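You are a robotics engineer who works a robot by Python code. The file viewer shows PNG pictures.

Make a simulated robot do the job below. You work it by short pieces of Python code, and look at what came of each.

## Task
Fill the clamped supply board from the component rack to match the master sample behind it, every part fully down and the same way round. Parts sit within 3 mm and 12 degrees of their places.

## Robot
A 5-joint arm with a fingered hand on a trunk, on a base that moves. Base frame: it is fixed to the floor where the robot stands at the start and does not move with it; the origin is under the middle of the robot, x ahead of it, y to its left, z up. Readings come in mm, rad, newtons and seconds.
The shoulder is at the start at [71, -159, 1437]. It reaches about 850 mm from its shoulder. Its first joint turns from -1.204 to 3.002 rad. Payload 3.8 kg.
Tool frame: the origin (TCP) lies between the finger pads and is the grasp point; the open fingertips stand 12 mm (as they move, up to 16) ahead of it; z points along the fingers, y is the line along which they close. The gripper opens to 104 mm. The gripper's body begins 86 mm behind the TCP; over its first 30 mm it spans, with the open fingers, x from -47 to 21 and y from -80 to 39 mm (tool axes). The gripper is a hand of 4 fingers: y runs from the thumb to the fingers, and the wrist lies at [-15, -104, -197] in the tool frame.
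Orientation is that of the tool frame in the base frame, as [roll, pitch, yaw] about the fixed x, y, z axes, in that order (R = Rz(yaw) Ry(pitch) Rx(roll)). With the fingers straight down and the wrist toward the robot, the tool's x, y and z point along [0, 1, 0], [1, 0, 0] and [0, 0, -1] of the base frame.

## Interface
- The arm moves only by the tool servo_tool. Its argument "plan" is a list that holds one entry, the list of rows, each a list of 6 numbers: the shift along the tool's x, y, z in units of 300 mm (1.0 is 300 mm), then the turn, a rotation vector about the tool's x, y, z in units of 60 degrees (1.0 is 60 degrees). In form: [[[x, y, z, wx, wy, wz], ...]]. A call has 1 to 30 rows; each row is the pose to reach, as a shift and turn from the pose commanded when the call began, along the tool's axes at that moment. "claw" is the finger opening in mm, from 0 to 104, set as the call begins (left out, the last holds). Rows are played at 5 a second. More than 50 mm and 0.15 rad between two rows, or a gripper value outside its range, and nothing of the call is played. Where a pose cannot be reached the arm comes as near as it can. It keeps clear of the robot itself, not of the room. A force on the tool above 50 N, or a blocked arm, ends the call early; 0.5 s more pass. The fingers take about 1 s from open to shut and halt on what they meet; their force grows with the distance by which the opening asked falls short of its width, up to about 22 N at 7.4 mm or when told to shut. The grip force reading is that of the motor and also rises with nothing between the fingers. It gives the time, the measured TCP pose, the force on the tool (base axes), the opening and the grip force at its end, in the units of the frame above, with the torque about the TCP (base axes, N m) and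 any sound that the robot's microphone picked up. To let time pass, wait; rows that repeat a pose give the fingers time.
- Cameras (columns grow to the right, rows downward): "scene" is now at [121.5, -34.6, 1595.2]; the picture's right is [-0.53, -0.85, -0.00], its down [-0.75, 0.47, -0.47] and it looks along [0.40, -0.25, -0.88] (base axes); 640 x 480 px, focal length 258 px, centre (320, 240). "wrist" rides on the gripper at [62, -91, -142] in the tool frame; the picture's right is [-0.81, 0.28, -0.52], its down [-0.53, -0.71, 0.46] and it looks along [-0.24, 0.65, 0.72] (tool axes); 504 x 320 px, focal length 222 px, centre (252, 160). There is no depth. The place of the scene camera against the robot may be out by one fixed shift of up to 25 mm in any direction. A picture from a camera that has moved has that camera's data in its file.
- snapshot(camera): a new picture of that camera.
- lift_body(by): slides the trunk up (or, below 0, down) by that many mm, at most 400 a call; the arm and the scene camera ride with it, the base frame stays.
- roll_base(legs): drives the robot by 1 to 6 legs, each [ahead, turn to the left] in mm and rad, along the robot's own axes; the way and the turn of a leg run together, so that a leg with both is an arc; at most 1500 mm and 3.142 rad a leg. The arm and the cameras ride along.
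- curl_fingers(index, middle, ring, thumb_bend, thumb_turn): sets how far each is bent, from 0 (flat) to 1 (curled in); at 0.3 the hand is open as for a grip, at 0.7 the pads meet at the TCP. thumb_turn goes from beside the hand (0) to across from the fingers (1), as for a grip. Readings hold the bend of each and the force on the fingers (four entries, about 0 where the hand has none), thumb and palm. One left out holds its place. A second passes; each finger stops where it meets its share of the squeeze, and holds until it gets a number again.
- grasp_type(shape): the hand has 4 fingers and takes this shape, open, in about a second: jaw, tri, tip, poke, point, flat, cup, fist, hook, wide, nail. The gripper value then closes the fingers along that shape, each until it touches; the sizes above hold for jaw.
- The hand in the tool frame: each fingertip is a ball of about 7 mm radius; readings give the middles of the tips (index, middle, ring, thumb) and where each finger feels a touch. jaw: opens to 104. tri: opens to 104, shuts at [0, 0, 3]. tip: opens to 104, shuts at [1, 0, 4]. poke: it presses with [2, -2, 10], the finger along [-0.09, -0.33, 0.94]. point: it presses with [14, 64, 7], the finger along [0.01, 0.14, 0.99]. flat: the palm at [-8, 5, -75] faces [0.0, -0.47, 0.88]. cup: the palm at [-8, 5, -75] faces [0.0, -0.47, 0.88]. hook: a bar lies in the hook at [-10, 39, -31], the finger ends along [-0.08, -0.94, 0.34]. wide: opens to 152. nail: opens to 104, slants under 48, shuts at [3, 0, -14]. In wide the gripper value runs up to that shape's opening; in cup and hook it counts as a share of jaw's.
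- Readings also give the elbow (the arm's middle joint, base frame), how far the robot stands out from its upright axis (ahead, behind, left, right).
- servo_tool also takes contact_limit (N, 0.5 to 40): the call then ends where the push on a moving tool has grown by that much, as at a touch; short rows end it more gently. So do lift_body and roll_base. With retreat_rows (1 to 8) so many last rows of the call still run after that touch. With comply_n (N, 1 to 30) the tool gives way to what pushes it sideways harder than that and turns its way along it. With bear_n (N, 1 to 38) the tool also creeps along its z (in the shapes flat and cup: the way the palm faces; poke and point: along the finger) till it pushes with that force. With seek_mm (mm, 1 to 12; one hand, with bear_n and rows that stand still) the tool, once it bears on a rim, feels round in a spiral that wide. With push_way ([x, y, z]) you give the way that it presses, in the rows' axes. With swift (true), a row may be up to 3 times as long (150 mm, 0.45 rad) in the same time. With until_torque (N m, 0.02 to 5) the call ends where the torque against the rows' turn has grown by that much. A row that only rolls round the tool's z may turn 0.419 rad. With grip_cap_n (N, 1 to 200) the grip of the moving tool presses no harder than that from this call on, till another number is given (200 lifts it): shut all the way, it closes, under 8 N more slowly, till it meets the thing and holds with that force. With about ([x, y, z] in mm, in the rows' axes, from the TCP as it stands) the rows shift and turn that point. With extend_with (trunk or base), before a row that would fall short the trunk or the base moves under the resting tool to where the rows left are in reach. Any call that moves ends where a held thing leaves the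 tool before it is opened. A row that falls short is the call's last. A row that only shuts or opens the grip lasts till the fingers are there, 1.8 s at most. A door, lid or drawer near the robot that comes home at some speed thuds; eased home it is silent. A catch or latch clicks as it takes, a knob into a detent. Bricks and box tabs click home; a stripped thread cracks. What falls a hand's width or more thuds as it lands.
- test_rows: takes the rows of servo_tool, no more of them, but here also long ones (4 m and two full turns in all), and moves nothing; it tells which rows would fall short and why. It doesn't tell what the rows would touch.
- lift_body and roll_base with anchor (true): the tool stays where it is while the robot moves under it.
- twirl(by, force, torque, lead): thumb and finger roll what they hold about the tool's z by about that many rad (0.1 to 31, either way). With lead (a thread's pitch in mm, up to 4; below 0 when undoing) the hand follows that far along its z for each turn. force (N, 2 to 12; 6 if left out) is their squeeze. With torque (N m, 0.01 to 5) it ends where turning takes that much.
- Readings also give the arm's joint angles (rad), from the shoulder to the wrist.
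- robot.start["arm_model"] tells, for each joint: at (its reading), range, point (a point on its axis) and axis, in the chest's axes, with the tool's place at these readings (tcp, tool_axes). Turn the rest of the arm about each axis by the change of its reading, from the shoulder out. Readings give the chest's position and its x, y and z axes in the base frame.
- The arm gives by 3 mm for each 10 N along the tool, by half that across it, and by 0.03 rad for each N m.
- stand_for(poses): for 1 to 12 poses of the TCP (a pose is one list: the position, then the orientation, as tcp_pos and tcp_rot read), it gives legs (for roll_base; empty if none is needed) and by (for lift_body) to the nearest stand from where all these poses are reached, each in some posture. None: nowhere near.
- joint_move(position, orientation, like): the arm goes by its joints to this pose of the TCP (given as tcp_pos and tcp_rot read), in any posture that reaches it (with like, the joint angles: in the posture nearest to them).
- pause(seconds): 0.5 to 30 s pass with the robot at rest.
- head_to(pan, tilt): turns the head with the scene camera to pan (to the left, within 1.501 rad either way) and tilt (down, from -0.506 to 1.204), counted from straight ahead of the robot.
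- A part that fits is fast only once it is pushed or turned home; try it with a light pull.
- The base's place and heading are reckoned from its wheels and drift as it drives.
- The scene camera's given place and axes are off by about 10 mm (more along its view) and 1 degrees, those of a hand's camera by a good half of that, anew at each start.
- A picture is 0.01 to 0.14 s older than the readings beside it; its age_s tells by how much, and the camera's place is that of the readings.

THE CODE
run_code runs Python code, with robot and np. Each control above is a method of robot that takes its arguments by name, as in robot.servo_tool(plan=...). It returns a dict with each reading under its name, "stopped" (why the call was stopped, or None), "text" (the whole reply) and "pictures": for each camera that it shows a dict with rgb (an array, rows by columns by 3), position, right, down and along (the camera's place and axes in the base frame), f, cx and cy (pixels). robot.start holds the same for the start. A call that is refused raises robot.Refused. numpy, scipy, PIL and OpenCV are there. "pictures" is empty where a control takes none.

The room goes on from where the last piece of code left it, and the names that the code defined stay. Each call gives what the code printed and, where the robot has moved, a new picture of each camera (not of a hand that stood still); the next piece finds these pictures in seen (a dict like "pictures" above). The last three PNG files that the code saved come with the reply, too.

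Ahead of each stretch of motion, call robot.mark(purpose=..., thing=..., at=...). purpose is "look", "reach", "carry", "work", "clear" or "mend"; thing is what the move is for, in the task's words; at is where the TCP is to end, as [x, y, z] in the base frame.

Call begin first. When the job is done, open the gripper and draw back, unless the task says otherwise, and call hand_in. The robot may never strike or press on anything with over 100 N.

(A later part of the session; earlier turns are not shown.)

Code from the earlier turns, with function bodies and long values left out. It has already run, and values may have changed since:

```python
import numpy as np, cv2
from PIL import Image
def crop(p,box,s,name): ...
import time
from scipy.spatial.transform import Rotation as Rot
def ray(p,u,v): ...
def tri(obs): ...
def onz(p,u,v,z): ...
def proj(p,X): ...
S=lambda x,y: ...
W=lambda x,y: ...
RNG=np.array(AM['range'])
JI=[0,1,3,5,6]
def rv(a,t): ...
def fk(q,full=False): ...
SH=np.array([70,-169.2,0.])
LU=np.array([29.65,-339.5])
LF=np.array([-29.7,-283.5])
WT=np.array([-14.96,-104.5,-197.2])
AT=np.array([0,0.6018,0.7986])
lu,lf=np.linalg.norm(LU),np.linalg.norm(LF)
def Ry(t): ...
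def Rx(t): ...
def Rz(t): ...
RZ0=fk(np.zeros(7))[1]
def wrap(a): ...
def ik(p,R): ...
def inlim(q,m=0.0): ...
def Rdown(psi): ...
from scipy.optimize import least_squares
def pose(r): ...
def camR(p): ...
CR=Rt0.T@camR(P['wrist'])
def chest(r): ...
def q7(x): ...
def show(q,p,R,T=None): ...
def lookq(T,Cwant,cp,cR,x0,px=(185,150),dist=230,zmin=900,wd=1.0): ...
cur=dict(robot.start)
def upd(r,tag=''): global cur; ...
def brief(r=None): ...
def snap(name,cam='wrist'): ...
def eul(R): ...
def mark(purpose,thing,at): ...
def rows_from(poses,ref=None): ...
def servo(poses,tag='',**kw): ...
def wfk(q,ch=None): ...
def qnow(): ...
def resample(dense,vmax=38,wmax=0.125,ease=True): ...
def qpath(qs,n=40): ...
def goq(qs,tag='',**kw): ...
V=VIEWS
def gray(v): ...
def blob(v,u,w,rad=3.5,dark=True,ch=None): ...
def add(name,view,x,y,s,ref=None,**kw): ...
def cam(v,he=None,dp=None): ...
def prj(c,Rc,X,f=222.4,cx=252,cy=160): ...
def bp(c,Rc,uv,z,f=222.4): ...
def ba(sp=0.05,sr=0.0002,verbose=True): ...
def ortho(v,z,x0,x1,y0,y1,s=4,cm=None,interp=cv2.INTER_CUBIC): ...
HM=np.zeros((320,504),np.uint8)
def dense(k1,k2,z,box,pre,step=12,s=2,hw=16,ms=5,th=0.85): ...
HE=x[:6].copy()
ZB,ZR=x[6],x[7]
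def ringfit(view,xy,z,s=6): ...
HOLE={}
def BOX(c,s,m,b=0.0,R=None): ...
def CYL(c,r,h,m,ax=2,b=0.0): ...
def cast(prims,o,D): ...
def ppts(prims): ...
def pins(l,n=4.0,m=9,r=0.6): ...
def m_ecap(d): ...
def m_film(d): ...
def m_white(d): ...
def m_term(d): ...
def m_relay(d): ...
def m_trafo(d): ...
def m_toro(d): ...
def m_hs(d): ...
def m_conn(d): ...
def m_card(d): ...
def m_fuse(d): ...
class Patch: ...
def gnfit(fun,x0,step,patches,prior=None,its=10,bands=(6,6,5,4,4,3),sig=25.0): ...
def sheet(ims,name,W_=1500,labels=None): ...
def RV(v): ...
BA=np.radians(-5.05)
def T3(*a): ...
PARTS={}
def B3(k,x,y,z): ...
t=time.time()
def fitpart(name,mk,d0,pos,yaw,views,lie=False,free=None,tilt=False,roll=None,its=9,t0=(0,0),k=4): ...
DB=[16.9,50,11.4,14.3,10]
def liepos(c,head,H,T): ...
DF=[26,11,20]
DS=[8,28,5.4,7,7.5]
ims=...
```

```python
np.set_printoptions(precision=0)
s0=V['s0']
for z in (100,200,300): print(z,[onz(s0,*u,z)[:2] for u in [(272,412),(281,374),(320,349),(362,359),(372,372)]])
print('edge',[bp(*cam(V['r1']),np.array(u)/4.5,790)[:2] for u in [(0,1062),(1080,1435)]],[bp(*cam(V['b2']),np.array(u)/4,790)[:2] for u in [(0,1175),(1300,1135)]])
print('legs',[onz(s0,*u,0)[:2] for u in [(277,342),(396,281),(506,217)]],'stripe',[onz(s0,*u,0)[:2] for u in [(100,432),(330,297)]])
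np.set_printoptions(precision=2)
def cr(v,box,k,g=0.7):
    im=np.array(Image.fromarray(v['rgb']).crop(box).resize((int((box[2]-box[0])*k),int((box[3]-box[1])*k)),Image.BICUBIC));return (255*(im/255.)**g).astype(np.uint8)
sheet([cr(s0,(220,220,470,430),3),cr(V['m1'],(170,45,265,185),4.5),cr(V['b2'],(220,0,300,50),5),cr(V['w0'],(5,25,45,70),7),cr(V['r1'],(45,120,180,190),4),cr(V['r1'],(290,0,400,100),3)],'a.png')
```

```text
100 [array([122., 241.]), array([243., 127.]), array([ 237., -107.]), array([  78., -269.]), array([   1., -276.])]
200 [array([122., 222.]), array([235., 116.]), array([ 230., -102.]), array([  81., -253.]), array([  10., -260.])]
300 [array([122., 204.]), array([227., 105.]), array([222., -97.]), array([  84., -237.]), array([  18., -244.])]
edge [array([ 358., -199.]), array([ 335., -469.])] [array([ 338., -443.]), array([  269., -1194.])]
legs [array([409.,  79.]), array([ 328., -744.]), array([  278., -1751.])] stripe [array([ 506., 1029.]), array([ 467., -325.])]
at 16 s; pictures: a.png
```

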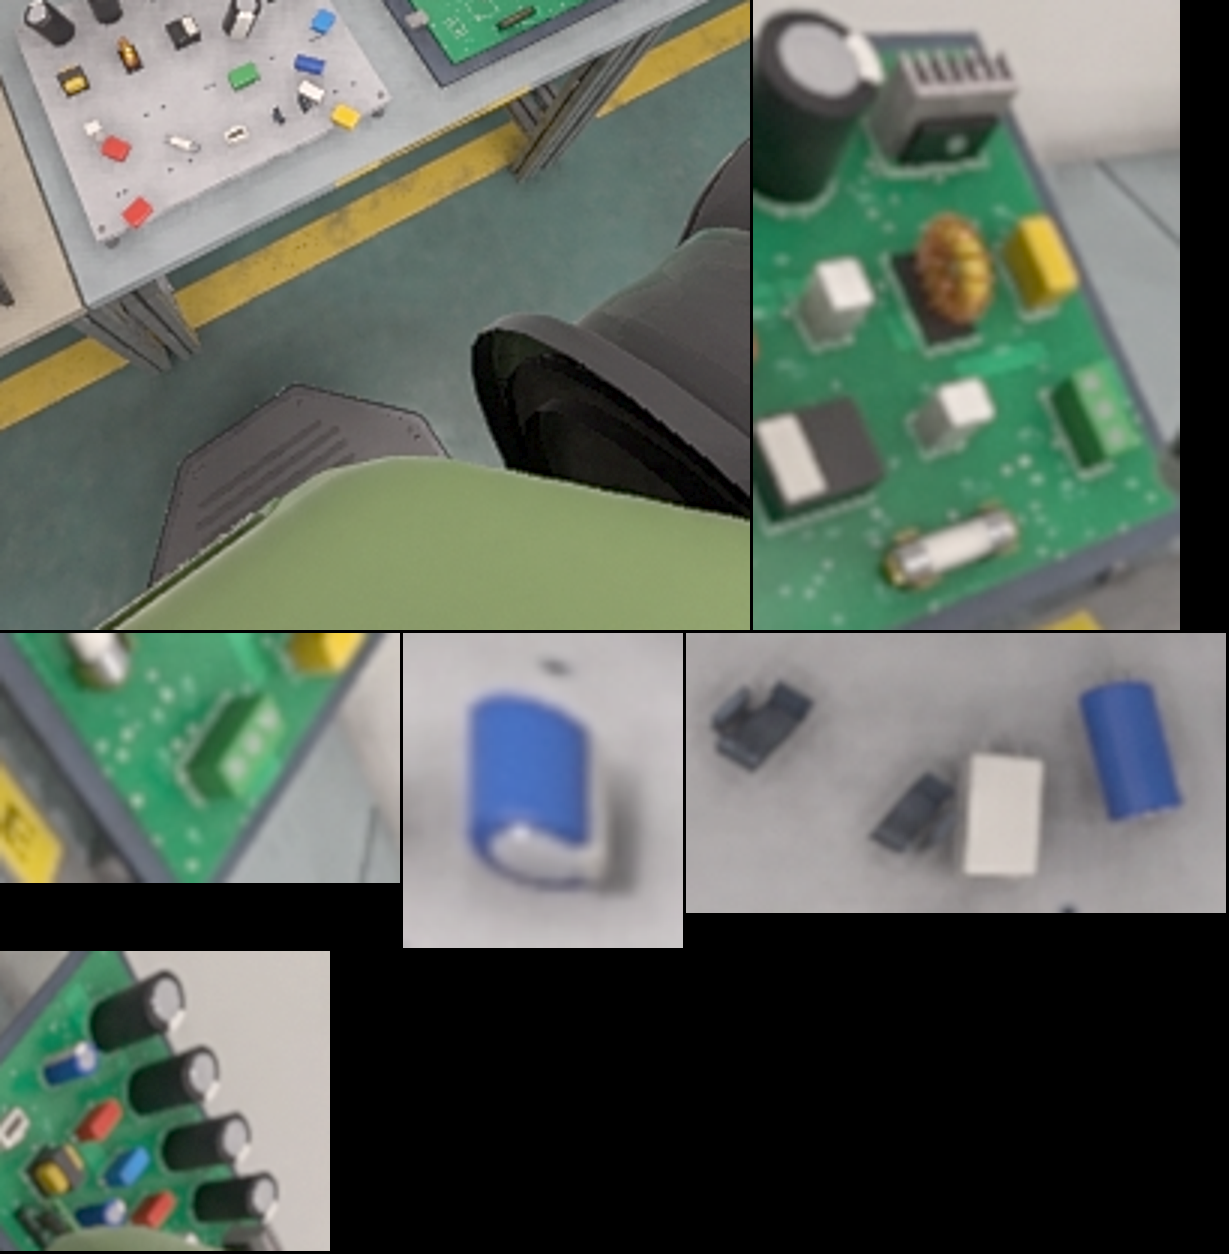

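```python
PARTS['FU']=dict(mk=m_fuse,d=np.array([4.8,38,22.]),p=None,R=None)
c=B3('r4',752,985,ZR+5)
ims=fitpart('FU',m_fuse,[4.8,38,22.],np.r_[c[:2],ZR+4.8],37-90,['r4'],k=6)
V['w0']['rd']
p=PARTS['E1'];ims+=fitpart('E1',m_ecap,[8,31,5.4,7,7.5],p['p'],-47.7,['r1','r4','w0'],lie=True,free=[],roll=50,k=6)
ims+=fitpart('WA',m_white,[12,12,25],[519,-21,ZR],85,['r4'],k=5,free=[])
ims+=fitpart('CN',m_conn,[20,11,15,16,7,10],[438.5,-148,ZR],85,['r4','r1'],k=5,free=[0,1,3,4])
for n in('RA','RB','FY','FB'):
    p=PARTS[n];fitpart(n,m_film,[26,11,20],p['p'],np.degrees(np.arctan2(p['R'][1,0],p['R'][0,0])),['r1','r2','r4'],lie=True,free=[])
sheet(ims,'a.png')
src=r'''
# ---- planning ----
def ikv(p,R):
    """chest frame, vectorised: p (...,3), R (...,3,3) -> q (2,...,5), err (2,...)"""
    w=p+R@WT-SH;d2=(w*w).sum(-1);c=(d2-lu*lu-lf*lf)/(2*lu*lf);bad=np.abs(c)>1
    a0=np.arctan2(LF[0],-LF[1])-np.arctan2(LU[0],-LU[1]);q3=np.arccos(np.clip(c,-1,1))-a0
    vx=LU[0]+np.cos(q3)*LF[0]-np.sin(q3)*LF[1];vz=LU[1]+np.sin(q3)*LF[0]+np.cos(q3)*LF[1]
    s=w[...,1]/np.where(np.abs(vz)<1e-6,1e-6,vz);bad=bad|(np.abs(s)>1);b=np.arcsin(np.clip(s,-1,1))
    Q=[];E=[];A=R@AT;X=R@RZ0.T[:,0]
    for q1 in(b,wrap(np.pi-b)):
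        uz=np.cos(q1)*vz;q0=wrap(np.arctan2(w[...,0],-w[...,2])-np.arctan2(vx,-uz));q0=np.where(q0<-1.6,q0+2*np.pi,q0)
        def back(v):
            x,y,z=v[...,0],v[...,1],v[...,2]
            x,z=np.cos(q0)*x+np.sin(q0)*z,-np.sin(q0)*x+np.cos(q0)*z
            y,z=np.cos(q1)*y-np.sin(q1)*z,np.sin(q1)*y+np.cos(q1)*z
            x,z=np.cos(q3)*x+np.sin(q3)*z,-np.sin(q3)*x+np.cos(q3)*z
            return x,y,z
        x,y,z=back(A);err=np.arcsin(np.clip(y,-1,1));q5=np.arctan2(x,-z)
        x,y,z=back(X);q6=-np.arctan2(y,np.cos(q5)*x+np.sin(q5)*z)
        Q.append(np.stack(np.broadcast_arrays(q0,q1,q3,q5,q6),-1));E.append(np.where(bad,np.nan,err))
    return np.array(Q),np.array(E)
QLO=RNG[JI,0]+[.1,.08,.35,.12,.12];QHI=RNG[JI,1]-[.1,.1,.2,.12,.12]
def okq(Q):return((Q>QLO)&(Q<QHI)).all(-1)&(np.abs(Q[...,1]-np.pi/2)>0.25)
def tochest(p,R,bx,by,th,h):
    bx,by,th,h=np.broadcast_arrays(bx,by,th,h);c,s=np.cos(th),np.sin(th);Z=np.zeros(th.shape+(3,3));Z[...,0,0]=c;Z[...,0,1]=s;Z[...,1,0]=-s;Z[...,1,1]=c;Z[...,2,2]=1
    return (Z@(p-np.stack([bx,by,h],-1))[...,None])[...,0],Z@R
def graspR(phi,beta,gam=0):
    """tool axes in the part frame; beta>0 lowers the camera side (+x) of the hand"""
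    return Rdown(np.radians(phi))@Ry(-np.radians(beta))@Rx(np.radians(gam))
def caps_(w):
    """hand spheres in the tool frame for opening w: (x,y,z,r)"""
    y=w/2+7;L=[]
    def seg(a,b,r0,r1,n):
        for u in np.linspace(0,1,n):L.append(np.r_[np.array(a)*(1-u)+np.array(b)*u,r0*(1-u)+r1*u])
    seg((1,y,3),(4,y+11,-20),7,8,4);seg((4,y+11,-20),(7,y*.6+27,-45),8,9,4);seg((7,y*.6+27,-45),(11,29,-77),9,12,4)
    seg((0,-y,3),(0,-y-10,-22),7.5,9.5,4);seg((0,-y-10,-22),(0,-y*.6-32,-55),9.5,12,4);seg((0,-y*.6-32,-55),(0,-50,-100),13,22,4)
    for x,dz in((-10,0),(-27,-8)):
        seg((x,-4,-46+dz),(x,10,-24+dz),7,8,3);seg((x,10,-24+dz),(x,32,-33+dz),8,9,3);seg((x,32,-33+dz),(x-3,29,-77),9,11,4)
    seg((-35,25,-82),(-33,-35,-115),13,14,5);seg((8,25,-82),(5,-35,-115),14,20,5);seg((-15,-50,-130),(-15,-104,-197),33,38,4)
    L.append([62,-91,-142,24]);L.append([40,-91,-155,24])
    return np.array(L)
def sdf(P_,X):
    d=np.full(len(X),1e3);Y=(X-P_['p'])@P_['R']
    for a in P_['pr']:
        y=Y-a['c']
        if a['t']=='b':q=np.abs(y)-a['s']
        else:
            i,j=[k for k in range(3) if k!=a['ax']];q=np.stack([np.hypot(y[:,i],y[:,j])-a['r'],np.abs(y[:,a['ax']])-a['h']],1)
        d=np.minimum(d,np.linalg.norm(np.maximum(q,0),axis=1)+np.minimum(q.max(1),0))
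    return d
def solid(P_,p=None,R=None):return dict(p=P_['p'] if p is None else p,R=P_['R'] if R is None else R,pr=[a for a in P_['mk'](P_['d']) if a['m']!=9])
def fixed():
    Rb=Rz(BA);o=lambda c,s,R=Rb:dict(p=np.array(c,float),R=R,pr=[BOX((0,0,0),s,0)])
    return {'rack':o((538,-157,ZR-20),(280,338,40)),'pcb':o((475,-564,ZB-10),(192,290,20)),'table':o((700,-300,790-10),(700,3000,20)),
     'clampL1':o((519,-412,ZB),(19,26,16)),'clampL2':o((464,-407,ZB),(19,26,16)),'clampR1':o((490,-717,ZB),(19,26,16)),'clampR2':o((436,-712,ZB),(19,26,16)),
     'socket':o((400,-505,ZB),(9,52,14)),'clips':o((390,-604,ZB),(15,38,24)),'master':o((790,-505,850),(230,320,50),Rb@Ry(-.55)),'cradle':o((435,-211,ZR),(18,38,16))}
def clear(p,R,w,obs,skip=()):
    S_=caps_(w);X=S_[:,:3]@R.T+p;best=(1e3,None)
    for n,o in obs.items():
        if n in skip:continue
        d=(sdf(o,X)-S_[:,3]);k=d.argmin()
        if d[k]<best[0]:best=(round(float(d[k]),1),n,int(k))
    return best
'''
open('plan.py','w').write(src);exec(src)
q=np.array([0.3,0.4,0,1.2,0,-0.5,1.0]);print(ikv(*fk(q)))
```

```text
FU p [461.3 -93.5 829. ] ang [-51.6   0.   -0. ] d [ 5.  37.3 20.9] sd [0.15 0.11 0.18] [0.4 0.1 0.1] rms 4.0
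E1 p [ 476.9 -246.   832.6] ang [-48.    0.   39.3] d [ 8.  31.   5.4  7.   7.5] sd [0.07 0.07 0.05] [0.2 0.1 0.7] rms 5.8
WA p [518.  -21.4 824. ] ang [89.5  0.1 -0.1] d [12. 12. 25.] sd [0.13 0.13 0.05] [1.6 0.1 0.1] rms 7.0
CN p [ 436.7 -147.5  824. ] ang [86.2  0.  -0.1] d [19.9 10.2 15.  18.2  7.9 10. ] sd [0.05 0.08 0.05] [0.4 0.1 0.1] rms 8.2
RA p [486.8 -23.2 829.5] ang [33.3 -0.   0. ] d [26. 11. 20.] sd [0.1  0.08 0.05] [0.4 0.1 0.1] rms 4.7
RB p [428.5 -17.  829.5] ang [-72.9  -0.    0. ] d [26. 11. 20.] sd [0.05 0.07 0.05] [0.2 0.1 0.1] rms 4.8
FY p [ 398.  -264.5  829.5] ang [-151.7    0.     0. ] d [26. 11. 20.] sd [0.09 0.09 0.05] [0.3 0.1 0.1] rms 4.4
FB p [ 514.1 -295.8  829.5] ang [-63.7   0.1   0.1] d [26. 11. 20.] sd [0.06 0.07 0.05] [0.3 0.1 0.1] rms 4.8
(array([[ 0.3 ,  0.4 ,  1.2 , -0.5 ,  1.  ],
       [ 4.6 ,  2.74,  1.2 , -0.8 , -2.57]]), array([-0.  , -0.07]))
at 16 s; pictures: a.png
```

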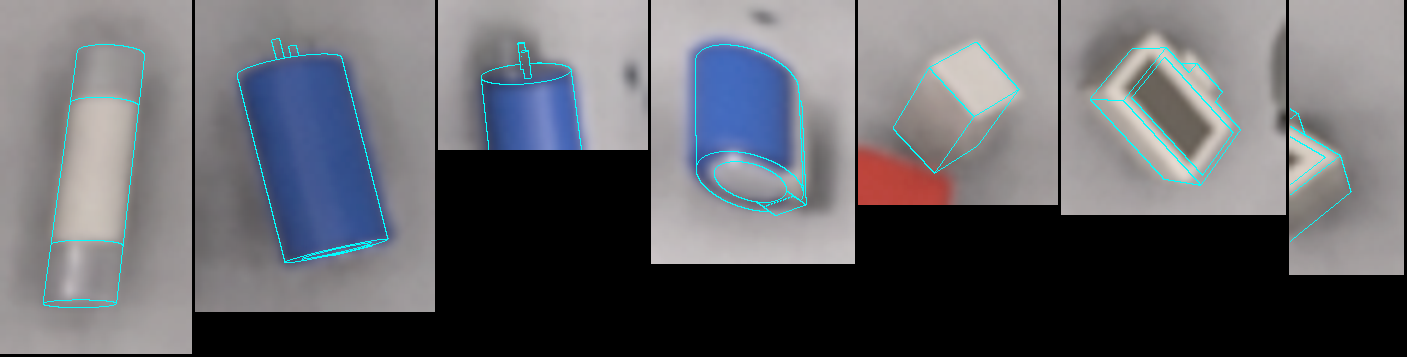

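```python
PARTS['CN'].update(d=np.array([20,11,15,16,7,10.]),p=np.array([438,-147.7,ZR]),R=Rz(np.radians(85)))
PARTS['WA'].update(R=Rz(np.radians(85)));PARTS['WB']['d']=np.array([12,12,25.]);PARTS['WB']['p'][2]=ZR+6
PARTS['E2']['d']=np.array([8,31,5.4,7,7.5]);PARTS['TB']['d']=np.array([30.3,11,20.2]);PARTS['KD']=PARTS.pop('CD2')
def tg(xy,a,z=0):return np.r_[xy,ZB+z],Rz(BA+np.radians(a))
hc=lambda n:HOLE[n].mean(0)
TG={'C1':[tg(hc('C1'),0)],'C2':[tg([537.5,-515.2],0)],'C3':[tg(hc('C3'),0)],'C4':[tg(hc('C4'),0)],'HS':[tg([522,-675.6],0)],'EA':[tg(hc('EA'),180)],'EB':[tg(hc('EB'),90)],
 'R1':[tg(hc('R1'),a) for a in(0,180)],'R2':[tg(hc('R2'),a) for a in(0,180)],'FB':[tg(hc('FB'),a) for a in(0,180)],'FY':[tg(hc('FY'),a) for a in(0,180)],
 'W1':[tg(hc('W1'),a) for a in(0,180)],'W2':[tg(hc('W2'),a) for a in(90,270)],'TO':[tg(hc('TO'),a) for a in(0,180)],'TR':[tg(hc('TR'),a) for a in(0,180)],'CN':[tg(hc('CN'),0)],
 'RL':[tg([431.2,-577.8],0)],'TB':[tg(hc('TB'),0)],'KD':[tg([399.5,-505],0,1)],'FU':[tg([390,-604],a,9) for a in(0,180)]}
DEST={'CA':['C1','C2','C3','C4'],'CB':['C1','C2','C3','C4'],'CC':['C1','C2','C3','C4'],'CD':['C1','C2','C3','C4'],'RA':['R1','R2'],'RB':['R1','R2'],'E1':['EA','EB'],'E2':['EA','EB'],'WA':['W1','W2'],'WB':['W1','W2']}
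def lying(P_):return abs(P_['R'][2,2])<.5
def cands(n):
    """(centre in part frame, phi, beta, gam, width)"""
    P_=PARTS[n];d=P_['d'];out=[]
    if lying(P_):
        up=P_['R'].T@[0,0,1];a=np.degrees(np.arctan2(up[1],up[0]))
        w,zc={'E':(16,22),'W':(12,17),'T':(30.3,12)}.get(n[0],(26,12))
        for phi,sg in((a+90,-1),(a-90,1)):
            for b in(35,40,45,50,55):
                for s in(1,-1):
                    if (P_['R']@graspR(phi,s*b))[2,2]<-.3: out.append((np.array([0,0,zc])+up*(0 if n[0]=='E' else 1.0),phi,s*b,0,w))
        return out
    bs=(-24,-12,0,12,24)
    if n[0]=='C' and n!='CN':return[(np.array([0,0,38.]),phi,b,0,34) for phi in range(0,360,15) for b in(-12,0,12)]
    L={'RL':[(0,25,14),(90,31,14)],'TR':[(90,27.5,15)],'TO':[(90,9,29),(0,32,18)],'HS':[(0,14,27),(90,40,26)],'CN':[(0,20,9),(90,12,9)],'WA':[(0,12,17),(90,12,17)],'KD':[(0,1.6,37),(90,54,33)],'FU':[(0,10,1.5),(90,38,1.5)]}[n]
    return[(np.array([0,0,float(z)]),phi+f,b,0,w) for phi,w,z in L for f in(0,180) for b in bs]
HS_=np.arange(1000,1489,8.)
def edge_d(bx,by):return ((375.6+0.088*by)-bx)*0.996
def solve_h(p,R,bx,by,th):
    """for arrays of stands: chest height per branch (nan if none; highest root) and q"""
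    Q,E=ikv(*tochest(p,R,bx[:,None],by[:,None],th[:,None],HS_[None]));ok=okq(Q)&np.isfinite(E)
    cr_=(E[...,1:]*E[...,:-1]<=0)&ok[...,1:]&ok[...,:-1];has=cr_.any(-1);k=cr_.shape[-1]-1-cr_[...,::-1].argmax(-1)
    e0=np.take_along_axis(E,k[...,None],-1)[...,0];e1=np.take_along_axis(E,k[...,None]+1,-1)[...,0]
    h=np.where(has,HS_[k]+8*e0/(e0-e1+1e-12),np.nan);return h,np.take_along_axis(Q,k[...,None,None],-2)[...,0,:]
def world():
    o=fixed();o.update({n:solid(P_) for n,P_ in PARTS.items()});return o
def rngs(m,vals):
    out=[];i=0
    while i<len(m):
        if m[i]:
            j=i
            while j+1<len(m) and m[j+1]:j+=1
            out.append((int(vals[i]),int(vals[j])));i=j+1
        else:i+=1
    return out
obs=world();TH=np.arange(-90,111,5.)
for n in('FB','FY','RA','RB','TB','WB','E1','E2'):
    P_=PARTS[n];print(n)
    for c,phi,b,g,w in cands(n):
        if abs(b) not in(40,50):continue
        Rg=graspR(phi,b,g);p,R=P_['p']+P_['R']@c,P_['R']@Rg;a=R@AT
        cl=clear(p,R,w+10,obs,skip=(n,'rack'));cr2=clear(p,R,w+10,{'rack':obs['rack']})
        s=f'  phi {phi:.0f} b {b} pick: a-head {np.degrees(np.arctan2(a[1],a[0])):.0f} az {a[2]:.2f} cl {cl} {cr2[0],cr2[2]} | place a-head'
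        for dn in DEST.get(n,[n]):
            for pt,Rt in TG[dn]:
                a=Rt@Rg@AT;s+=f' {dn}:{np.degrees(np.arctan2(a[1],a[0])):.0f}'
        print(s)
```

```text
FB
  phi 180 b -40 pick: a-head 71 az -0.51 cl (3.3, 'E1', 5) (-3.1, 0) | place a-head FB:-145 FB:35
  phi 180 b -50 pick: a-head 76 az -0.61 cl (6.3, 'E1', 3) (-3.4, 0) | place a-head FB:-140 FB:40
  phi -0 b 40 pick: a-head -18 az -0.51 cl (5.5, 'E1', 17) (-2.9, 12) | place a-head FB:-46 FB:134
  phi -0 b 50 pick: a-head -23 az -0.61 cl (8.2, 'E1', 15) (-3.2, 12) | place a-head FB:-51 FB:129
FY
  phi 180 b -40 pick: a-head -17 az -0.51 cl (2.2, 'cradle', 2) (-3.2, 0) | place a-head FY:-145 FY:35
  phi 180 b -50 pick: a-head -12 az -0.61 cl (2.5, 'WB', 0) (-3.4, 0) | place a-head FY:-140 FY:40
  phi -0 b 40 pick: a-head -106 az -0.51 cl (1.6, 'WB', 13) (-2.9, 12) | place a-head FY:-46 FY:134
  phi -0 b 50 pick: a-head -111 az -0.61 cl (1.1, 'WB', 13) (-3.3, 12) | place a-head FY:-51 FY:129
RA
  phi 180 b -40 pick: a-head 168 az -0.51 cl (-23.9, 'CB', 58) (-3.2, 0) | place a-head R1:-145 R1:35 R2:-145 R2:35
  phi 180 b -50 pick: a-head 173 az -0.61 cl (-13.2, 'WA', 13) (-3.4, 0) | place a-head R1:-140 R1:40 R2:-140 R2:40
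  phi -0 b 40 pick: a-head 79 az -0.51 cl (-11.3, 'WA', 1) (-2.9, 12) | place a-head R1:-46 R1:134 R2:-46 R2:134
  phi -0 b 50 pick: a-head 74 az -0.61 cl (-10.7, 'WA', 1) (-3.3, 12) | place a-head R1:-51 R1:129 R2:-51 R2:129
RB
  phi 180 b -40 pick: a-head 62 az -0.51 cl (30.8, 'table', 0) (-3.2, 0) | place a-head R1:-145 R1:35 R2:-145 R2:35
  phi 180 b -50 pick: a-head 67 az -0.61 cl (30.5, 'table', 0) (-3.3, 0) | place a-head R1:-140 R1:40 R2:-140 R2:40
  phi -0 b 40 pick: a-head -27 az -0.51 cl (31.0, 'table', 12) (-2.9, 12) | place a-head R1:-46 R1:134 R2:-46 R2:134
  phi -0 b 50 pick: a-head -32 az -0.61 cl (30.7, 'table', 12) (-3.3, 12) | place a-head R1:-51 R1:129 R2:-51 R2:129
TB
  phi 180 b -40 pick: a-head -139 az -0.51 cl (-23.9, 'CB', 58) (-3.2, 0) | place a-head TB:-145
  phi 180 b -50 pick: a-head -134 az -0.61 cl (-13.7, 'CC', 9) (-3.4, 0) | place a-head TB:-140
  phi 0 b 40 pick: a-head 132 az -0.51 cl (-12.9, 'CC', 21) (-2.9, 12) | place a-head TB:-45
  phi 0 b 50 pick: a-head 127 az -0.61 cl (-6.8, 'CC', 20) (-3.3, 12) | place a-head TB:-50
WB
  phi 180 b -40 pick: a-head 71 az -0.51 cl (-10.0, 'cradle', 0) (-2.7, 0) | place a-head W1:-145 W1:35 W2:-55 W2:125
  phi 180 b -50 pick: a-head 76 az -0.61 cl (-9.6, 'cradle', 0) (-2.9, 0) | place a-head W1:-140 W1:40 W2:-50 W2:130
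  phi -0 b 40 pick: a-head -19 az -0.51 cl (-10.4, 'cradle', 12) (-2.4, 12) | place a-head W1:-46 W1:134 W2:44 W2:-136
  phi -0 b 50 pick: a-head -24 az -0.61 cl (-10.7, 'cradle', 12) (-2.8, 12) | place a-head W1:-51 W1:129 W2:39 W2:-141
E1
  phi 141 b -40 pick: a-head 86 az -0.51 cl (-7.3, 'WB', 1) (-1.0, 0) | place a-head EA:-4 EB:-94
  phi 141 b -50 pick: a-head 91 az -0.61 cl (-7.4, 'WB', 1) (-1.3, 0) | place a-head EA:1 EB:-89
  phi -39 b 40 pick: a-head -3 az -0.51 cl (-8.0, 'WB', 13) (-0.7, 12) | place a-head EA:95 EB:5
  phi -39 b 50 pick: a-head -8 az -0.61 cl (-7.4, 'WB', 13) (-1.1, 12) | place a-head EA:90 EB:0
E2
  phi 110 b -40 pick: a-head -122 az -0.51 cl (-6.6, 'HS', 17) (-1.7, 0) | place a-head EA:-34 EB:-124
  phi 110 b -50 pick: a-head -117 az -0.61 cl (-7.6, 'HS', 17) (-1.9, 0) | place a-head EA:-29 EB:-119
  phi -70 b 40 pick: a-head 149 az -0.51 cl (-6.7, 'HS', 6) (-1.4, 12) | place a-head EA:65 EB:-25
  phi -70 b 50 pick: a-head 144 az -0.61 cl (-4.4, 'HS', 6) (-1.8, 12) | place a-head EA:60 EB:-30
at 16 s; pictures: none, as the robot has not moved
```

```python
def stands(ys,ds,ths):
    Y,D,T=np.meshgrid(ys,ds,np.radians(ths),indexing='ij');Y,D,T=Y.ravel(),D.ravel(),T.ravel()
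    return 375.6+0.088*Y-D/0.996,Y,T
def toolfor(ahead,beta):
    R=graspR(0,beta);a=R@AT;return Rz(np.radians(ahead)-np.arctan2(a[1],a[0]))@R
def rng_print(p,beta,bx,by,th):
    A=np.arange(-180,180,10);m0=[];m1=[]
    for ah in A:
        h,Q=solve_h(np.array(p,float),toolfor(ah,beta),bx,by,th);m0.append(np.isfinite(h[0]).any());m1.append(np.isfinite(h[1]).any())
    return rngs(m0,A),rngs(m1,A)
ths=np.arange(-90,111,5.)
for y in (12,-150,-300,-450):
    S_=stands([y],[375],ths);print('y',y)
    for nm,p in (('rackL',[460,-20,835]),('rackM',[483,-187,835]),('rackFar',[640,-160,860]),('brdL',[480,-480,815]),('brdR',[465,-680,815])):
        print('  ',nm,'tilt',rng_print(p,45,*S_),'down',rng_print(p,0,*S_))
```

```text
y 12
   rackL tilt ([(-110, -40), (40, 110)], [(90, 160)]) down ([(-90, -20), (10, 100)], [(70, 140)])
   rackM tilt ([(-120, -40), (0, 0), (20, 90)], [(50, 140)]) down ([(-150, -140), (-120, 90)], [(10, 130)])
   rackFar tilt ([(-100, 100)], [(0, 60), (80, 80), (100, 120)]) down ([(-120, 90)], [(20, 130)])
   brdL tilt ([(-130, 60)], [(-50, 20), (40, 40), (60, 60)]) down ([(-150, 50)], [(-30, 90)])
   brdR tilt ([(-120, 0)], [(-50, -10)]) down ([(-130, -50), (-30, -30)], [(-20, 0)])
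y -150
   rackL tilt ([(-90, -10), (30, 30), (60, 130)], [(-180, -180), (100, 170)]) down ([(-80, 110)], [(60, 160)])
   rackM tilt ([(-110, -30), (30, 110)], [(80, 160)]) down ([(-100, 100)], [(40, 140)])
   rackFar tilt ([(-90, 20), (40, 120)], [(10, 140)]) down ([(-100, 100)], [(30, 140)])
   brdL tilt ([(-130, 80)], [(-20, -20), (10, 10), (50, 120)]) down ([(-160, -150), (-130, 70)], [(0, 120)])
   brdR tilt ([(-130, 50)], [(-50, 10), (40, 40)]) down ([(-150, 40)], [(-30, 80)])
y -300
   rackL tilt ([(-60, 10), (50, 140)], [(-180, -170), (90, 170)]) down ([(-90, 120)], [(60, 170)])
   rackM tilt ([(-80, -10), (30, 130)], [(90, 170)]) down ([(-100, -90), (-70, 110)], [(40, 160)])
   rackFar tilt ([(-80, 30), (50, 120)], [(30, 70), (90, 110), (130, 140)]) down ([(-100, -100), (-80, 110)], [(40, 160)])
   brdL tilt ([(-110, -40), (0, 100)], [(60, 140)]) down ([(-140, 90)], [(10, 130)])
   brdR tilt ([(-120, 80)], [(-30, 40), (60, 60), (80, 110)]) down ([(-140, 60)], [(-10, 110)])
y -450
   rackL tilt ([(-30, 140)], [(-180, -180), (60, 110), (130, 150), (170, 170)]) down ([(-60, 100)], [(-180, -170), (70, 170)])
   rackM tilt ([(-70, 20), (40, 140)], [(-180, -180), (70, 90), (120, 170)]) down ([(-100, -90), (-70, 120)], [(-180, -180), (60, 170)])
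   rackFar tilt ([(-60, 110)], [(40, 100)]) down ([(-60, 100)], [(60, 140)])
   brdL tilt ([(-110, -20), (20, 20), (40, 110)], [(70, 150)]) down ([(-120, 110)], [(30, 150)])
   brdR tilt ([(-120, -40), (0, 90)], [(40, 130)]) down ([(-150, 80)], [(10, 120)])
at 16 s; pictures: none, as the robot has not moved
```

```python
from scipy import ndimage as ndi
TP=np.array([0.5,0,3.0])
THG=np.radians(np.arange(-90,111,2.5));HG=np.arange(1020,1481,15.3)
def toolpose(pp,Rp,c,Rg):R=Rp@Rg;return pp+Rp@c-R@TP,R
def fmap(p,R,bx,by,tol=0.025):
    Q,E=ikv(*tochest(p,R,bx,by,THG[:,None],HG[None]));return okq(Q)&(np.abs(E)<tol),Q
def cands2(n):
    o=cands(n)
    if n in('CA','CB','CC','CD'):o=[x for x in o if x[2]==0]
    if lying(PARTS[n]):o=[x for x in o if abs(x[2]) in(40,45,50)]
    return o
def best_for(n,bx,by,dests=None):
    P_=PARTS[n];res=[]
    for c,phi,b,g,w in cands2(n):
        Rg=graspR(phi,b,g);F1,Q1=fmap(*toolpose(P_['p'],P_['R'],c,Rg),bx,by)
        if not F1.any():continue
        D=[ndi.distance_transform_edt(~F,sampling=(2.5/25,15.3/150),return_indices=True) if F.any() else None for F in F1]
        for dn in dests or DEST.get(n,[n]):
            for ti,(pt,Rt) in enumerate(TG[dn]):
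                F2,Q2=fmap(*toolpose(pt,Rt,c,Rg),bx,by)
                for b1 in(0,1):
                    for b2 in(0,1):
                        if D[b1] is None or not F2[b2].any():continue
                        d=np.where(F2[b2],D[b1][0],1e3);i,j=np.unravel_index(d.argmin(),d.shape);i1,j1=D[b1][1][:,i,j]
                        res.append((round(d[i,j]+2*(b1!=b2)+.7*(b1+b2)+(0 if lying(P_) else abs(b)/15),1),dn,ti,round(phi),b,(b1,round(np.degrees(THG[i1])),round(HG[j1])),(b2,round(np.degrees(THG[i])),round(HG[j]))))
    return sorted(res)
t=time.time();TAB={}
DD={'CA':['C1'],'CB':['C3'],'CC':['C2'],'CD':['C4']}
for y,d in((12,375),(-120,375),(-240,375),(-360,375),(-240,470)):
    bx=375.6+0.088*y-d/0.996;row={}
    for n in PARTS:
        r=best_for(n,bx,y,DD.get(n));row[n]=r[0] if r else None
    TAB[y,d]=row;print(y,d,' '.join(f"{n}:{r[0] if r else '--'}" for n,r in row.items()),round(time.time()-t))
for n,r in TAB[-240,375].items():print(n,r)
```

```text
12 375 CA:0.1 CB:0.2 CD:0.7 CC:0.8 RL:2.3 TR:1.2 TO:0.8 HS:1.6 CN:0.0 WA:0.4 FB:0.0 FY:1.1 RA:0.8 RB:0.9 TB:2.5 WB:0.0 E1:0.0 E2:-- FU:0.8 KD:0.3 5
-120 375 CA:0.2 CB:0.0 CD:0.4 CC:0.2 RL:2.0 TR:0.8 TO:0.2 HS:0.2 CN:1.0 WA:0.7 FB:0.4 FY:2.0 RA:0.4 RB:0.5 TB:2.6 WB:0.5 E1:0.3 E2:-- FU:0.6 KD:0.3 8
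-240 375 CA:0.2 CB:0.1 CD:0.0 CC:0.0 RL:0.8 TR:0.3 TO:1.0 HS:0.1 CN:1.4 WA:1.2 FB:0.4 FY:2.0 RA:0.0 RB:0.0 TB:2.9 WB:0.4 E1:0.3 E2:-- FU:0.0 KD:0.2 12
-360 375 CA:0.5 CB:0.0 CD:0.0 CC:0.0 RL:2.0 TR:0.9 TO:0.1 HS:0.8 CN:1.4 WA:0.3 FB:0.5 FY:1.3 RA:0.0 RB:0.6 TB:1.9 WB:0.4 E1:0.4 E2:-- FU:0.0 KD:0.3 15
-240 470 CA:0.8 CB:0.0 CD:0.5 CC:0.3 RL:2.2 TR:1.6 TO:0.1 HS:0.1 CN:0.9 WA:0.8 FB:0.3 FY:0.6 RA:0.0 RB:0.4 TB:4.4 WB:0.0 E1:0.4 E2:-- FU:0.0 KD:0.0 19
CA (np.float64(0.2), 'C1', 0, 330, 0, (0, 32, 1341), (0, 28, 1357))
CB (np.float64(0.1), 'C3', 0, 15, 0, (0, 53, 1464), (0, 50, 1464))
CD (np.float64(0.0), 'C4', 0, 330, 0, (0, 55, 1464), (0, 55, 1464))
CC (np.float64(0.0), 'C2', 0, 30, 0, (0, 45, 1402), (0, 45, 1402))
RL (np.float64(0.8), 'RL', 0, 90, 12, (0, 58, 1387), (0, 58, 1387))
TR (np.float64(0.3), 'TR', 1, 270, 0, (0, 70, 1372), (0, 75, 1402))
TO (np.float64(1.0), 'TO', 0, 0, 0, (0, 68, 1418), (0, 45, 1479))
HS (np.float64(0.1), 'HS', 0, 0, 0, (0, 53, 1418), (0, 50, 1433))
CN (np.float64(1.4), 'CN', 0, 270, 0, (0, 68, 1280), (0, 35, 1372))
WA (np.float64(1.2), 'W1', 1, 180, 0, (0, 68, 1402), (0, 40, 1464))
FB (np.float64(0.4), 'FB', 1, 180, -50, (0, 48, 1326), (0, 40, 1372))
FY (np.float64(2.0), 'FY', 0, 0, 40, (0, 68, 1479), (0, 30, 1280))
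RA (np.float64(0.0), 'R1', 0, 0, 50, (0, 72, 1341), (0, 72, 1341))
RB (np.float64(0.0), 'R2', 0, 0, 50, (0, 110, 1402), (0, 110, 1402))
TB (np.float64(2.9), 'TB', 0, 0, 40, (1, 50, 1051), (1, 88, 1096))
WB (np.float64(0.4), 'W1', 1, 180, -45, (0, 48, 1311), (0, 38, 1341))
E1 (np.float64(0.3), 'EB', 0, 141, -50, (0, 60, 1357), (0, 55, 1387))
E2 None
FU (np.float64(0.0), 'FU', 1, 90, 0, (0, 20, 1402), (0, 20, 1402))
KD (np.float64(0.2), 'KD', 0, 0, 0, (0, 28, 1311), (0, 22, 1311))
at 16 s; pictures: none, as the robot has not moved
```

```python
SRC={'C1':'CA','C2':'CB','C3':'CC','C4':'CD','R1':'RA','R2':'RB','EA':'E2','EB':'E1','W1':'WA','W2':'WB'}
FULL={dn:solid(PARTS[SRC.get(dn,dn)],*TG[dn][0]) for dn in TG};FX=fixed()
def blockers(p,R,w,obs,skip,m=3):
    S_=caps_(w);X=S_[:,:3]@R.T+p;o={n:(sdf(b,X)-S_[:,3]).min() for n,b in obs.items() if n not in skip};return {n:int(round(d)) for n,d in o.items() if d<m}
obs=world()
for n in('FB','FY','RA','RB','TB','WB','E1','E2'):
    P_=PARTS[n]
    for c,phi,b,g,w in cands(n):
        if abs(b)!=45:continue
        Rg=graspR(phi,b,g);s=f'{n} b{b} pick {blockers(*toolpose(P_["p"],P_["R"],c,Rg),w+8,obs,(n,"rack"))} |'
        for dn in DEST.get(n,[n]):
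            for ti,(pt,Rt) in enumerate(TG[dn]):
                a=Rt@Rg@AT;ah=np.degrees(np.arctan2(a[1],a[0]))
                if abs(ah)<100:s+=f' {dn}.{ti}({ah:.0f}) {blockers(*toolpose(pt,Rt,c,Rg),w+8,{**FULL,**FX},(dn,))}'
        print(s)
for n in('RL','TR','TO','HS','CN','WA','KD','FU'):
    P_=PARTS[n]
    for c,phi,b,g,w in cands(n):
        if b!=0:continue
        Rg=graspR(phi,b,g);R=P_['R']@Rg;s=f'{n} phi{phi} w{w} psi {np.degrees(np.arctan2(R[1,1],R[0,1])):.0f} {blockers(*toolpose(P_["p"],P_["R"],c,Rg),w+8,obs,(n,"rack"))} |'
        for dn in DEST.get(n,[n]):
            for ti,(pt,Rt) in enumerate(TG[dn]):
                a=Rt@Rg@AT;ah=np.degrees(np.arctan2(a[1],a[0]))
                if abs(ah)<120:s+=f' {dn}.{ti}({ah:.0f}) {blockers(*toolpose(pt,Rt,c,Rg),w+8,{**FULL,**FX},(dn,))}'
        if abs(np.arctan2(R[1,1],R[0,1]))<2.2:print(s)
CPn=np.array([62.4,-90.3,-141.5]);CRn=CR@RV(np.array([-1.4,2.0,-0.9])*1e-3)
def tcam():return CPn+CRn@HE[:3],CRn@RV(HE[3:])
print(prj(*tcam(),np.array([[0.2,57.8,2.1],[0.2,-59.7,2.4],[0,0,3]]))*4.5)
```

```text
FB b-45 pick {} | FB.1(38) {'C3': -8, 'C4': 0, 'EB': 0, 'R2': -8}
FB b45 pick {} | FB.0(-48) {'C1': 1, 'C2': -5, 'EB': 2}
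FY b-45 pick {} | FY.1(38) {}
FY b45 pick {} | FY.0(-48) {'C4': 0}
RA b-45 pick {'CB': -9, 'WA': -13} | R1.1(38) {'C2': -8, 'C3': -2, 'EB': 0, 'FB': -7, 'TR': -1} R2.1(38) {'C4': -5, 'W1': -3, 'RL': -7}
RA b45 pick {'WA': -12} | R1.0(-48) {'C1': -10, 'TR': -3} R2.0(-48) {'C2': -5, 'C3': -1, 'EB': -2, 'RL': -3}
RB b-45 pick {} | R1.1(38) {'C2': -8, 'C3': -2, 'EB': 0, 'FB': -7, 'TR': -1} R2.1(38) {'C4': -5, 'W1': -3, 'RL': -7}
RB b45 pick {} | R1.0(-48) {'C1': -10, 'TR': -3} R2.0(-48) {'C2': -5, 'C3': -1, 'EB': -2, 'RL': -3}
TB b-45 pick {'CB': -9, 'CC': -17} |
TB b45 pick {'CC': -12, 'RL': -1} | TB.0(-48) {'TO': -1}
WB b-45 pick {'cradle': -8, 'E1': 0} | W1.1(38) {'C4': 2, 'TO': -7} W2.0(-52) {'RL': 1}
WB b45 pick {'cradle': -9, 'FY': -1, 'E1': 0} | W1.0(-48) {'C3': -7, 'RL': 2} W2.0(42) {'RL': 0}
E1 b-45 pick {'WB': -6} | EA.0(-1) {'R1': 2} EB.0(-91) {'TR': 2, 'KD': -8}
E1 b45 pick {'WB': -5} | EA.0(92) {} EB.0(2) {'TR': 1, 'KD': -5}
E2 b-45 pick {'HS': -6} | EA.0(-32) {'TR': -2}
E2 b45 pick {'HS': -4} | EA.0(62) {} EB.0(-28) {'KD': -6}
RL phi180 w25 psi -5 {} |
RL phi90 w31 psi -95 {} | RL.0(85) {'EB': 0, 'W2': 0}
RL phi270 w31 psi 85 {} | RL.0(-95) {'EB': 0, 'W2': 0}
TR phi90 w27.5 psi 85 {} | TR.0(85) {'EB': -4} TR.1(-95) {'EB': -4, 'KD': 1}
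TR phi270 w27.5 psi -95 {} | TR.0(-95) {'EB': -4, 'KD': 1} TR.1(85) {'EB': -4}
TO phi90 w9 psi 86 {} | TO.0(85) {} TO.1(-95) {}
TO phi270 w9 psi -94 {} | TO.0(-95) {} TO.1(85) {}
TO phi0 w32 psi -4 {} | TO.0(-5) {}
HS phi0 w14 psi -5 {} | HS.0(-5) {}
HS phi90 w40 psi 85 {'CB': -2} | HS.0(85) {'C4': -9}
HS phi270 w40 psi -95 {'CB': -2} | HS.0(-95) {'C4': -9}
CN phi0 w20 psi 85 {} | CN.0(-5) {'pcb': 2}
CN phi180 w20 psi -95 {} |
CN phi270 w12 psi -5 {} | CN.0(-95) {'TR': -3, 'pcb': 2}
WA phi0 w12 psi 85 {} | W1.0(-5) {'C4': -1} W2.0(85) {'RL': 3} W2.1(-95) {'RL': 3}
WA phi180 w12 psi -95 {} | W1.1(-5) {'C4': -1} W2.0(-95) {'RL': 3} W2.1(85) {'RL': 3}
WA phi270 w12 psi -5 {'RA': -1} | W1.0(-95) {'TO': 2} W1.1(85) {'TO': 2} W2.0(-5) {}
KD phi0 w1.6 psi -5 {} | KD.0(-5) {}
KD phi90 w54 psi 85 {'CC': -1} | KD.0(85) {}
KD phi270 w54 psi -95 {'CC': 1} | KD.0(-95) {}
FU phi0 w10 psi -52 {} | FU.0(-5) {'clips': 1}
FU phi90 w38 psi 38 {} | FU.0(85) {} FU.1(-95) {}
[[1198.75  671.53]
 [1002.5  1239.86]
 [1121.38  893.86]]
at 16 s; pictures: none, as the robot has not moved
```

```python
src=r'''
# ---- execution ----
DRIFT=np.zeros(3)   # world = Rz(DRIFT[2]) @ odo + DRIFT[:2]
def o2w(p,R,d=None):
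    d=DRIFT if d is None else d;Z=Rz(d[2]);return Z@p+[d[0],d[1],0],Z@R
def w2o(p,R):
    Z=Rz(DRIFT[2]).T;return Z@(p-np.array([DRIFT[0],DRIFT[1],0])),Z@R
def toolof(v):
    R=camR(v)@CRn.T;return o2w(np.array(v['position'],float)-R@CPn,R,v.get('drift',np.zeros(3)))
def cam(v,he=None,dp=None):
    he=HE if he is None else he
    Rc=camR(v);c=np.array(v['position'],float)+Rc@he[:3];Rc=Rc@RV(he[3:6]);c,Rc=o2w(c,Rc,v.get('drift',np.zeros(3)))
    if dp is not None: c=c+dp[:3];Rc=RV(dp[3:])@Rc
    return c,Rc
def look(name='last'):
    global LV
    v=snap(name);v['drift']=DRIFT.copy();LV=v;return v
def tool():LV['drift']=DRIFT.copy();return toolof(LV)
def chw():return o2w(*chest(cur))
def stand():
    c,R=chw();return np.array([c[0],c[1],np.arctan2(R[1,0],R[0,0]),c[2]])
def chof(s):return np.array([s[0],s[1],s[3]]),Rz(s[2])
def fka(x,e=0,ch=None):
    A=Ry(-x[0])@Rx(-x[1]);B=Ry(-x[2]);W_=SH+A@(np.array([LU[0],0,LU[1]])+B@[LF[0],0,LF[1]])
    R=A@B@Ry(-x[3])@Rx(e)@Rz(-x[4])@RZ0;p=W_-R@WT
    if ch is None:return p,R
    return ch[0]+ch[1]@p,ch[1]@R
def elbow(x,ch):return ch[0]+ch[1]@(SH+Ry(-x[0])@Rx(-x[1])@[LU[0],0,LU[1]])
def qe():
    p,R=tool();c,Rc=chw();Q,E=ikv(Rc.T@(p-c),Rc.T@R);b=np.abs(Q-qnow()[JI]).sum(1).argmin();return Q[b],float(E[b])
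def logR(R):return Rot.from_matrix(R).as_rotvec()
def wts(ax,w,zw=1.0):
    ax=np.asarray(ax,float);ax=ax/np.linalg.norm(ax);return np.diag([1,1,zw])@(np.eye(3)-(1-w)*np.outer(ax,ax))
def reach(pd,Rd,x0,ch,e=0,piv=None,Wm=None,reg=0.02):
    piv=TP if piv is None else piv;Wm=np.eye(3) if Wm is None else Wm;t=pd+Rd@piv
    def f(x):
        p,R=fka(x,e,ch);return np.r_[(p+R@piv-t)*5,Wm@logR(R@Rd.T)*100,(x-x0)*reg]
    lo=RNG[JI,0]+[.03,.03,.15,.03,.03];hi=RNG[JI,1]-.03
    x=least_squares(f,np.clip(x0,lo+1e-4,hi-1e-4),bounds=(lo,hi),xtol=1e-6,ftol=1e-8).x
    return (x,)+fka(x,e,ch)
def fit_stand(pd,Rd,s0,br=0,wth=1.0,wh=1.0,piv=None,Wm=None,wrot=1.0):
    """adjust heading and trunk near s0 so that the pose is met"""
    piv=TP if piv is None else piv;Wm=np.eye(3) if Wm is None else Wm;t=pd+Rd@piv
    c,Rc=chof(s0);Q,E=ikv(Rc.T@(pd-c),Rc.T@Rd);x0=np.clip(Q[br],QLO+.01,QHI-.01)
    def f(x):
        s=np.r_[s0[:2],x[5],x[6]*1000];p,R=fka(x[:5],0,chof(s))
        return np.r_[(p+R@piv-t)*5,Wm@logR(R@Rd.T)*300*wrot,(x[5]-s0[2])*2*wth,(x[6]-s0[3]/1000)*4*wh]
    x=least_squares(f,np.r_[x0,s0[2],min(s0[3],1483)/1000],bounds=(np.r_[QLO,-3,1.0],np.r_[QHI,3,1.484])).x
    s=np.r_[s0[:2],x[5],x[6]*1000];p,R=fka(x[:5],0,chof(s));return s,x[:5],np.degrees(logR(R@Rd.T))
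def play(poses,tag='',**kw):
    r=robot.servo_tool(plan=[rows_from(poses,tool())],**kw);upd(r,tag);look();p,R=tool()
    print(f"[{tag}] t {r['time_s']} rows {len(poses)} stop {r['stopped']} tcp {p.round(1)} err {(p-poses[-1][0]).round(1)} {np.degrees(logR(R@poses[-1][1].T)).round(1)} F {r['contact_force']} w {r['gripper_width']} g {r['grip_force']} h {r['chest position'][2]}",{k:v for k,v in r.items() if k not in KNOWN} or '')
    return r
KNOWN=set(robot.start)|{'text','pictures'}
HELD=None
def obstacles():
    o=fixed();o.update({n:solid(P_) for n,P_ in PARTS.items() if n!=(HELD or {}).get('n')});return o
def heldpts():
    if not HELD:return np.zeros((0,4))
    P_=PARTS[HELD['n']];X=ppts(P_['mk'](P_['d']))@HELD['R'].T+HELD['p'];return np.c_[X,np.zeros(len(X))]
def pathclear(poses,w,skip=()):
    S_=np.r_[caps_(w),heldpts()];X=np.concatenate([S_[:,:3]@R.T+p for p,R in poses]);rr=np.tile(S_[:,3],len(poses));o={}
    for n,b in obstacles().items():
        if n in skip:continue
        d=sdf(b,X)-rr;k=d.argmin();o[n]=(round(float(d[k]),1),int(k//len(S_)))
    return dict(sorted(o.items(),key=lambda a:a[1])[:3])
def arch(xg,zs=None,n=36,up=0.0,down=0.0,x0=None,ch=None,e=None):
    """joint-wise path to xg whose pinch point runs a straight line in plan and arches up to zs"""
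    if x0 is None:x0,e=qe();ch=chw()
    (a,A),(b,B)=fka(x0,e,ch),fka(xg,e,ch);a=a+A@TP;b=b+B@TP;zs=max(a[2],b[2]) if zs is None else zs
    L=np.linalg.norm((b-a)[:2]);h1,h2=max(zs-a[2],0),max(zs-b[2],0);tot=L+h1+h2+1e-6;out=[];sm=lambda u:(lambda v:v*v*(3-2*v))(np.clip(u,0,1))
    s0=up*h1/tot;s1=1-down*h2/tot;f1=min(1.6*h1/tot,.5);f2=min(1.6*h2/tot,.5)
    for s in np.linspace(0,1,n):
        u=np.clip((s-s0)/(s1-s0),0,1);u=.5*u+.5*sm(u)
        if h1+h2>1e-3 and zs>=max(a[2],b[2]):z=zs-h1*(1-min(s/max(f1,1e-6),1))**2-h2*(1-min((1-s)/max(f2,1e-6),1))**2
        else:z=a[2]+(b[2]-a[2])*u
        xl=x0+(xg-x0)*u;_,R=fka(xl,e,ch);t=np.r_[(a+(b-a)*u)[:2],z]
        x,p,R=reach(t-R@TP,R,xl,ch,e,reg=3);out.append((p,R))
    out[0]=fka(x0,e,ch);out[-1]=fka(xg,e,ch);return out
def line(pd,Rd,n,piv=None,Wm=None,start=None):
    x,e=qe();ch=chw();p0,R0_=start or tool();piv=TP if piv is None else piv;out=[];a=p0+R0_@piv;b=pd+Rd@piv;w=logR(Rd@R0_.T)
    for u in (np.arange(1,n+1)/n if np.isscalar(n) else n):
        R=RV(w*u)@R0_;x,p,R=reach(a+(b-a)*u-R@piv,R,x,ch,e,piv,Wm);out.append((p,R))
    return out
def mk_(purpose,thing,p):mark(purpose,thing,w2o(np.array(p,float),np.eye(3))[0])
def turn(th):
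    d=wrap(th-stand()[2]);r=upd(robot.roll_base(legs=[[0,float(d)]]),'turn');look();print('turn',np.degrees(d).round(1),r['stopped'],'stand',stand_s())
def lift(h):
    d=h-stand()[3];r=upd(robot.lift_body(by=float(d)),'lift');look();print('lift',round(d,1),r['stopped'],'stand',stand_s(),'tcp',tool()[0].round(1))
def stand_s(s=None):s=stand() if s is None else s;return f'({s[0]:.0f},{s[1]:.0f},{np.degrees(s[2]):.1f},{s[3]:.0f})'
'''
open('exe.py','w').write(src);exec(src)
look();x,e=qe();print(x,e,qnow()[JI],tool()[0],fka(x,e,chw())[0],stand_s())
def minplus(C,a,b):
    C=C.copy()
    for ax,k in((-2,a),(-1,b)):
        C=np.moveaxis(C,ax,0)
        for i in range(1,len(C)):C[i]=np.minimum(C[i],C[i-1]+k)
        for i in range(len(C)-2,-1,-1):C[i]=np.minimum(C[i],C[i+1]+k)
        C=np.moveaxis(C,0,ax)
    return C
CT,CH,CB_,CL=2.5/25,15.3/120,3.0,5.0
def spread(C):
    D=minplus(C,CT,CH);D=np.minimum(D,D[:,::-1]+CB_);return np.minimum(D,D.min(0,keepdims=True)+CL)
def argsrc(C,s):
    l,b,i,j=np.ogrid[:C.shape[0],:2,:C.shape[2],:C.shape[3]]
    return np.unravel_index((C+CL*(l!=s[0])+CB_*(b!=s[1])+CT*abs(i-s[2])+CH*abs(j-s[3])).argmin(),C.shape)
def plan_seq(seq,locs,w_extra=8,verbose=True):
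    obs=obstacles();s=stand();C=np.full((len(locs),2,len(THG),len(HG)),1e3);C[0,int(qnow()[1]>1.57),abs(THG-s[2]).argmin(),abs(HG-s[3]).argmin()]=0;hist=[]
    pen=np.array([0,1.0])[None,:,None,None]+np.maximum(abs(THG)-1.3,0)[None,None,:,None]*1.5
    for n,dn,*opt in seq:
        P_=PARTS[n];D=spread(C);opts=[];ign=opt[0] if opt else ()
        for c,phi,b,g,w in cands2(n):
            Rg=graspR(phi,b,g);tp=toolpose(P_['p'],P_['R'],c,Rg)
            if blockers(*tp,w+w_extra,obs,(n,'rack')+ign,1):continue
            C1=None
            for ti,(pt,Rt) in enumerate(TG[dn]):
                tq=toolpose(pt,Rt,c,Rg)
                if blockers(*tq,w+6,obs,(n,'pcb','clips'),1):continue
                if C1 is None:
                    C1=np.where(np.array([fmap(*tp,*l)[0] for l in locs]),D+pen+(0 if lying(P_) else abs(b)/12),1e3);D1=spread(C1)
                opts.append((np.where(np.array([fmap(*tq,*l)[0] for l in locs]),D1+pen,1e3),C1,(c,phi,b,g,w,ti)))
        obs[n]=solid(P_,*TG[dn][0])
        if not opts or min(o[0].min() for o in opts)>500:print('no way',n,len(opts));continue
        hist.append((n,dn,C,opts));C=np.min([o[0] for o in opts],0)
    s=np.unravel_index(C.argmin(),C.shape);print('cost',C.min());out=[]
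    for n,dn,Cp,opts in hist[::-1]:
        o=min(opts,key=lambda o:o[0][s]);s1=argsrc(o[1],s);f=lambda s:(int(s[1]),np.r_[locs[s[0]],THG[s[2]],HG[s[3]]])
        out.append(dict(n=n,dn=dn,g=o[2],pick=f(s1),place=f(s)));s=argsrc(Cp,s1)
    out=out[::-1]
    if verbose:
        for o in out:print(o['n'],o['dn'],'phi,b,w,ti',round(o['g'][1]),o['g'][2],o['g'][4:],o['pick'][0],stand_s(o['pick'][1]),'->',o['place'][0],stand_s(o['place'][1]))
    return out
loc=lambda y,d=375:np.array([375.6+0.088*y-d/0.996,y])
SEQ=[('WA','W2'),('FB','FB'),('FY','FY'),('RB','R2'),('RA','R1'),('WB','W1',('cradle','E1')),('E1','EB'),('CC','C4'),('TB','TB',('RL',)),('HS','HS'),('E2','EA'),('TO','TO'),('TR','TR'),('RL','RL'),('CN','CN'),('CD','C3'),('CB','C2'),('CA','C1'),('KD','KD'),('FU','FU')]
PL=plan_seq(SEQ,[stand()[:2],loc(-120),loc(-200),loc(-280),loc(-360)])
```

```text
[ 0.02 -0.06  1.66 -1.05 -0.31] -0.002020070592132404 [ 0.03 -0.06  1.66 -1.06 -0.3 ] [ 493.5  -121.36  901.14] [ 493.55 -121.44  901.16] (2,9,0.0,1437)
no way TR 0
no way RL 4
cost 48.25203484802913
WA W2 phi,b,w,ti 0 12 (12, 0) 0 (2,9,67.5,1433) -> 0 (-33,-360,67.5,1433)
FB FB phi,b,w,ti 180 -45 (26, 1) 0 (-33,-360,70.0,1448) -> 0 (-33,-360,47.5,1448)
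FY FY phi,b,w,ti 0 50 (26, 0) 0 (-33,-360,65.0,1448) -> 0 (-33,-360,50.0,1280)
RB R2 phi,b,w,ti 180 -40 (26, 1) 0 (-33,-360,65.0,1341) -> 0 (-33,-360,35.0,1357)
RA R1 phi,b,w,ti 0 45 (26, 0) 0 (-33,-360,85.0,1357) -> 0 (-33,-360,75.0,1357)
WB W1 phi,b,w,ti 180 -50 (12, 1) 0 (-33,-360,65.0,1357) -> 0 (-33,-360,40.0,1387)
E1 EB phi,b,w,ti 141 -50 (16, 0) 0 (-33,-360,72.5,1387) -> 0 (-33,-360,65.0,1418)
CC C4 phi,b,w,ti 60 0 (34, 0) 0 (-33,-360,65.0,1418) -> 0 (-33,-360,65.0,1418)
TB TB phi,b,w,ti 0 45 (30.3, 0) 0 (-33,-360,87.5,1249) -> 0 (-33,-360,40.0,1234)
HS HS phi,b,w,ti 0 0 (14, 0) 0 (-33,-360,55.0,1234) -> 0 (-33,-360,37.5,1357)
E2 EA phi,b,w,ti 110 -50 (16, 0) 0 (2,9,50.0,1265) -> 0 (2,9,-7.5,1219)
TO TO phi,b,w,ti 0 0 (32, 0) 0 (2,9,15.0,1219) -> 0 (2,9,27.5,1219)
CN CN phi,b,w,ti 270 -24 (12, 0) 0 (-19,-200,27.5,1249) -> 0 (-19,-200,35.0,1265)
CD C3 phi,b,w,ti 345 0 (34, 0) 0 (-19,-200,35.0,1357) -> 0 (-19,-200,37.5,1357)
CB C2 phi,b,w,ti 15 0 (34, 0) 0 (-19,-200,37.5,1357) -> 0 (-19,-200,35.0,1357)
CA C1 phi,b,w,ti 330 0 (34, 0) 0 (-19,-200,27.5,1357) -> 0 (-19,-200,20.0,1357)
KD KD phi,b,w,ti 0 0 (1.6, 0) 0 (-19,-200,22.5,1357) -> 0 (-19,-200,20.0,1357)
FU FU phi,b,w,ti 90 0 (38, 1) 0 (-19,-200,12.5,1357) -> 0 (-19,-200,12.5,1357)
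at 16 s; pictures: none, as the robot has not moved
```

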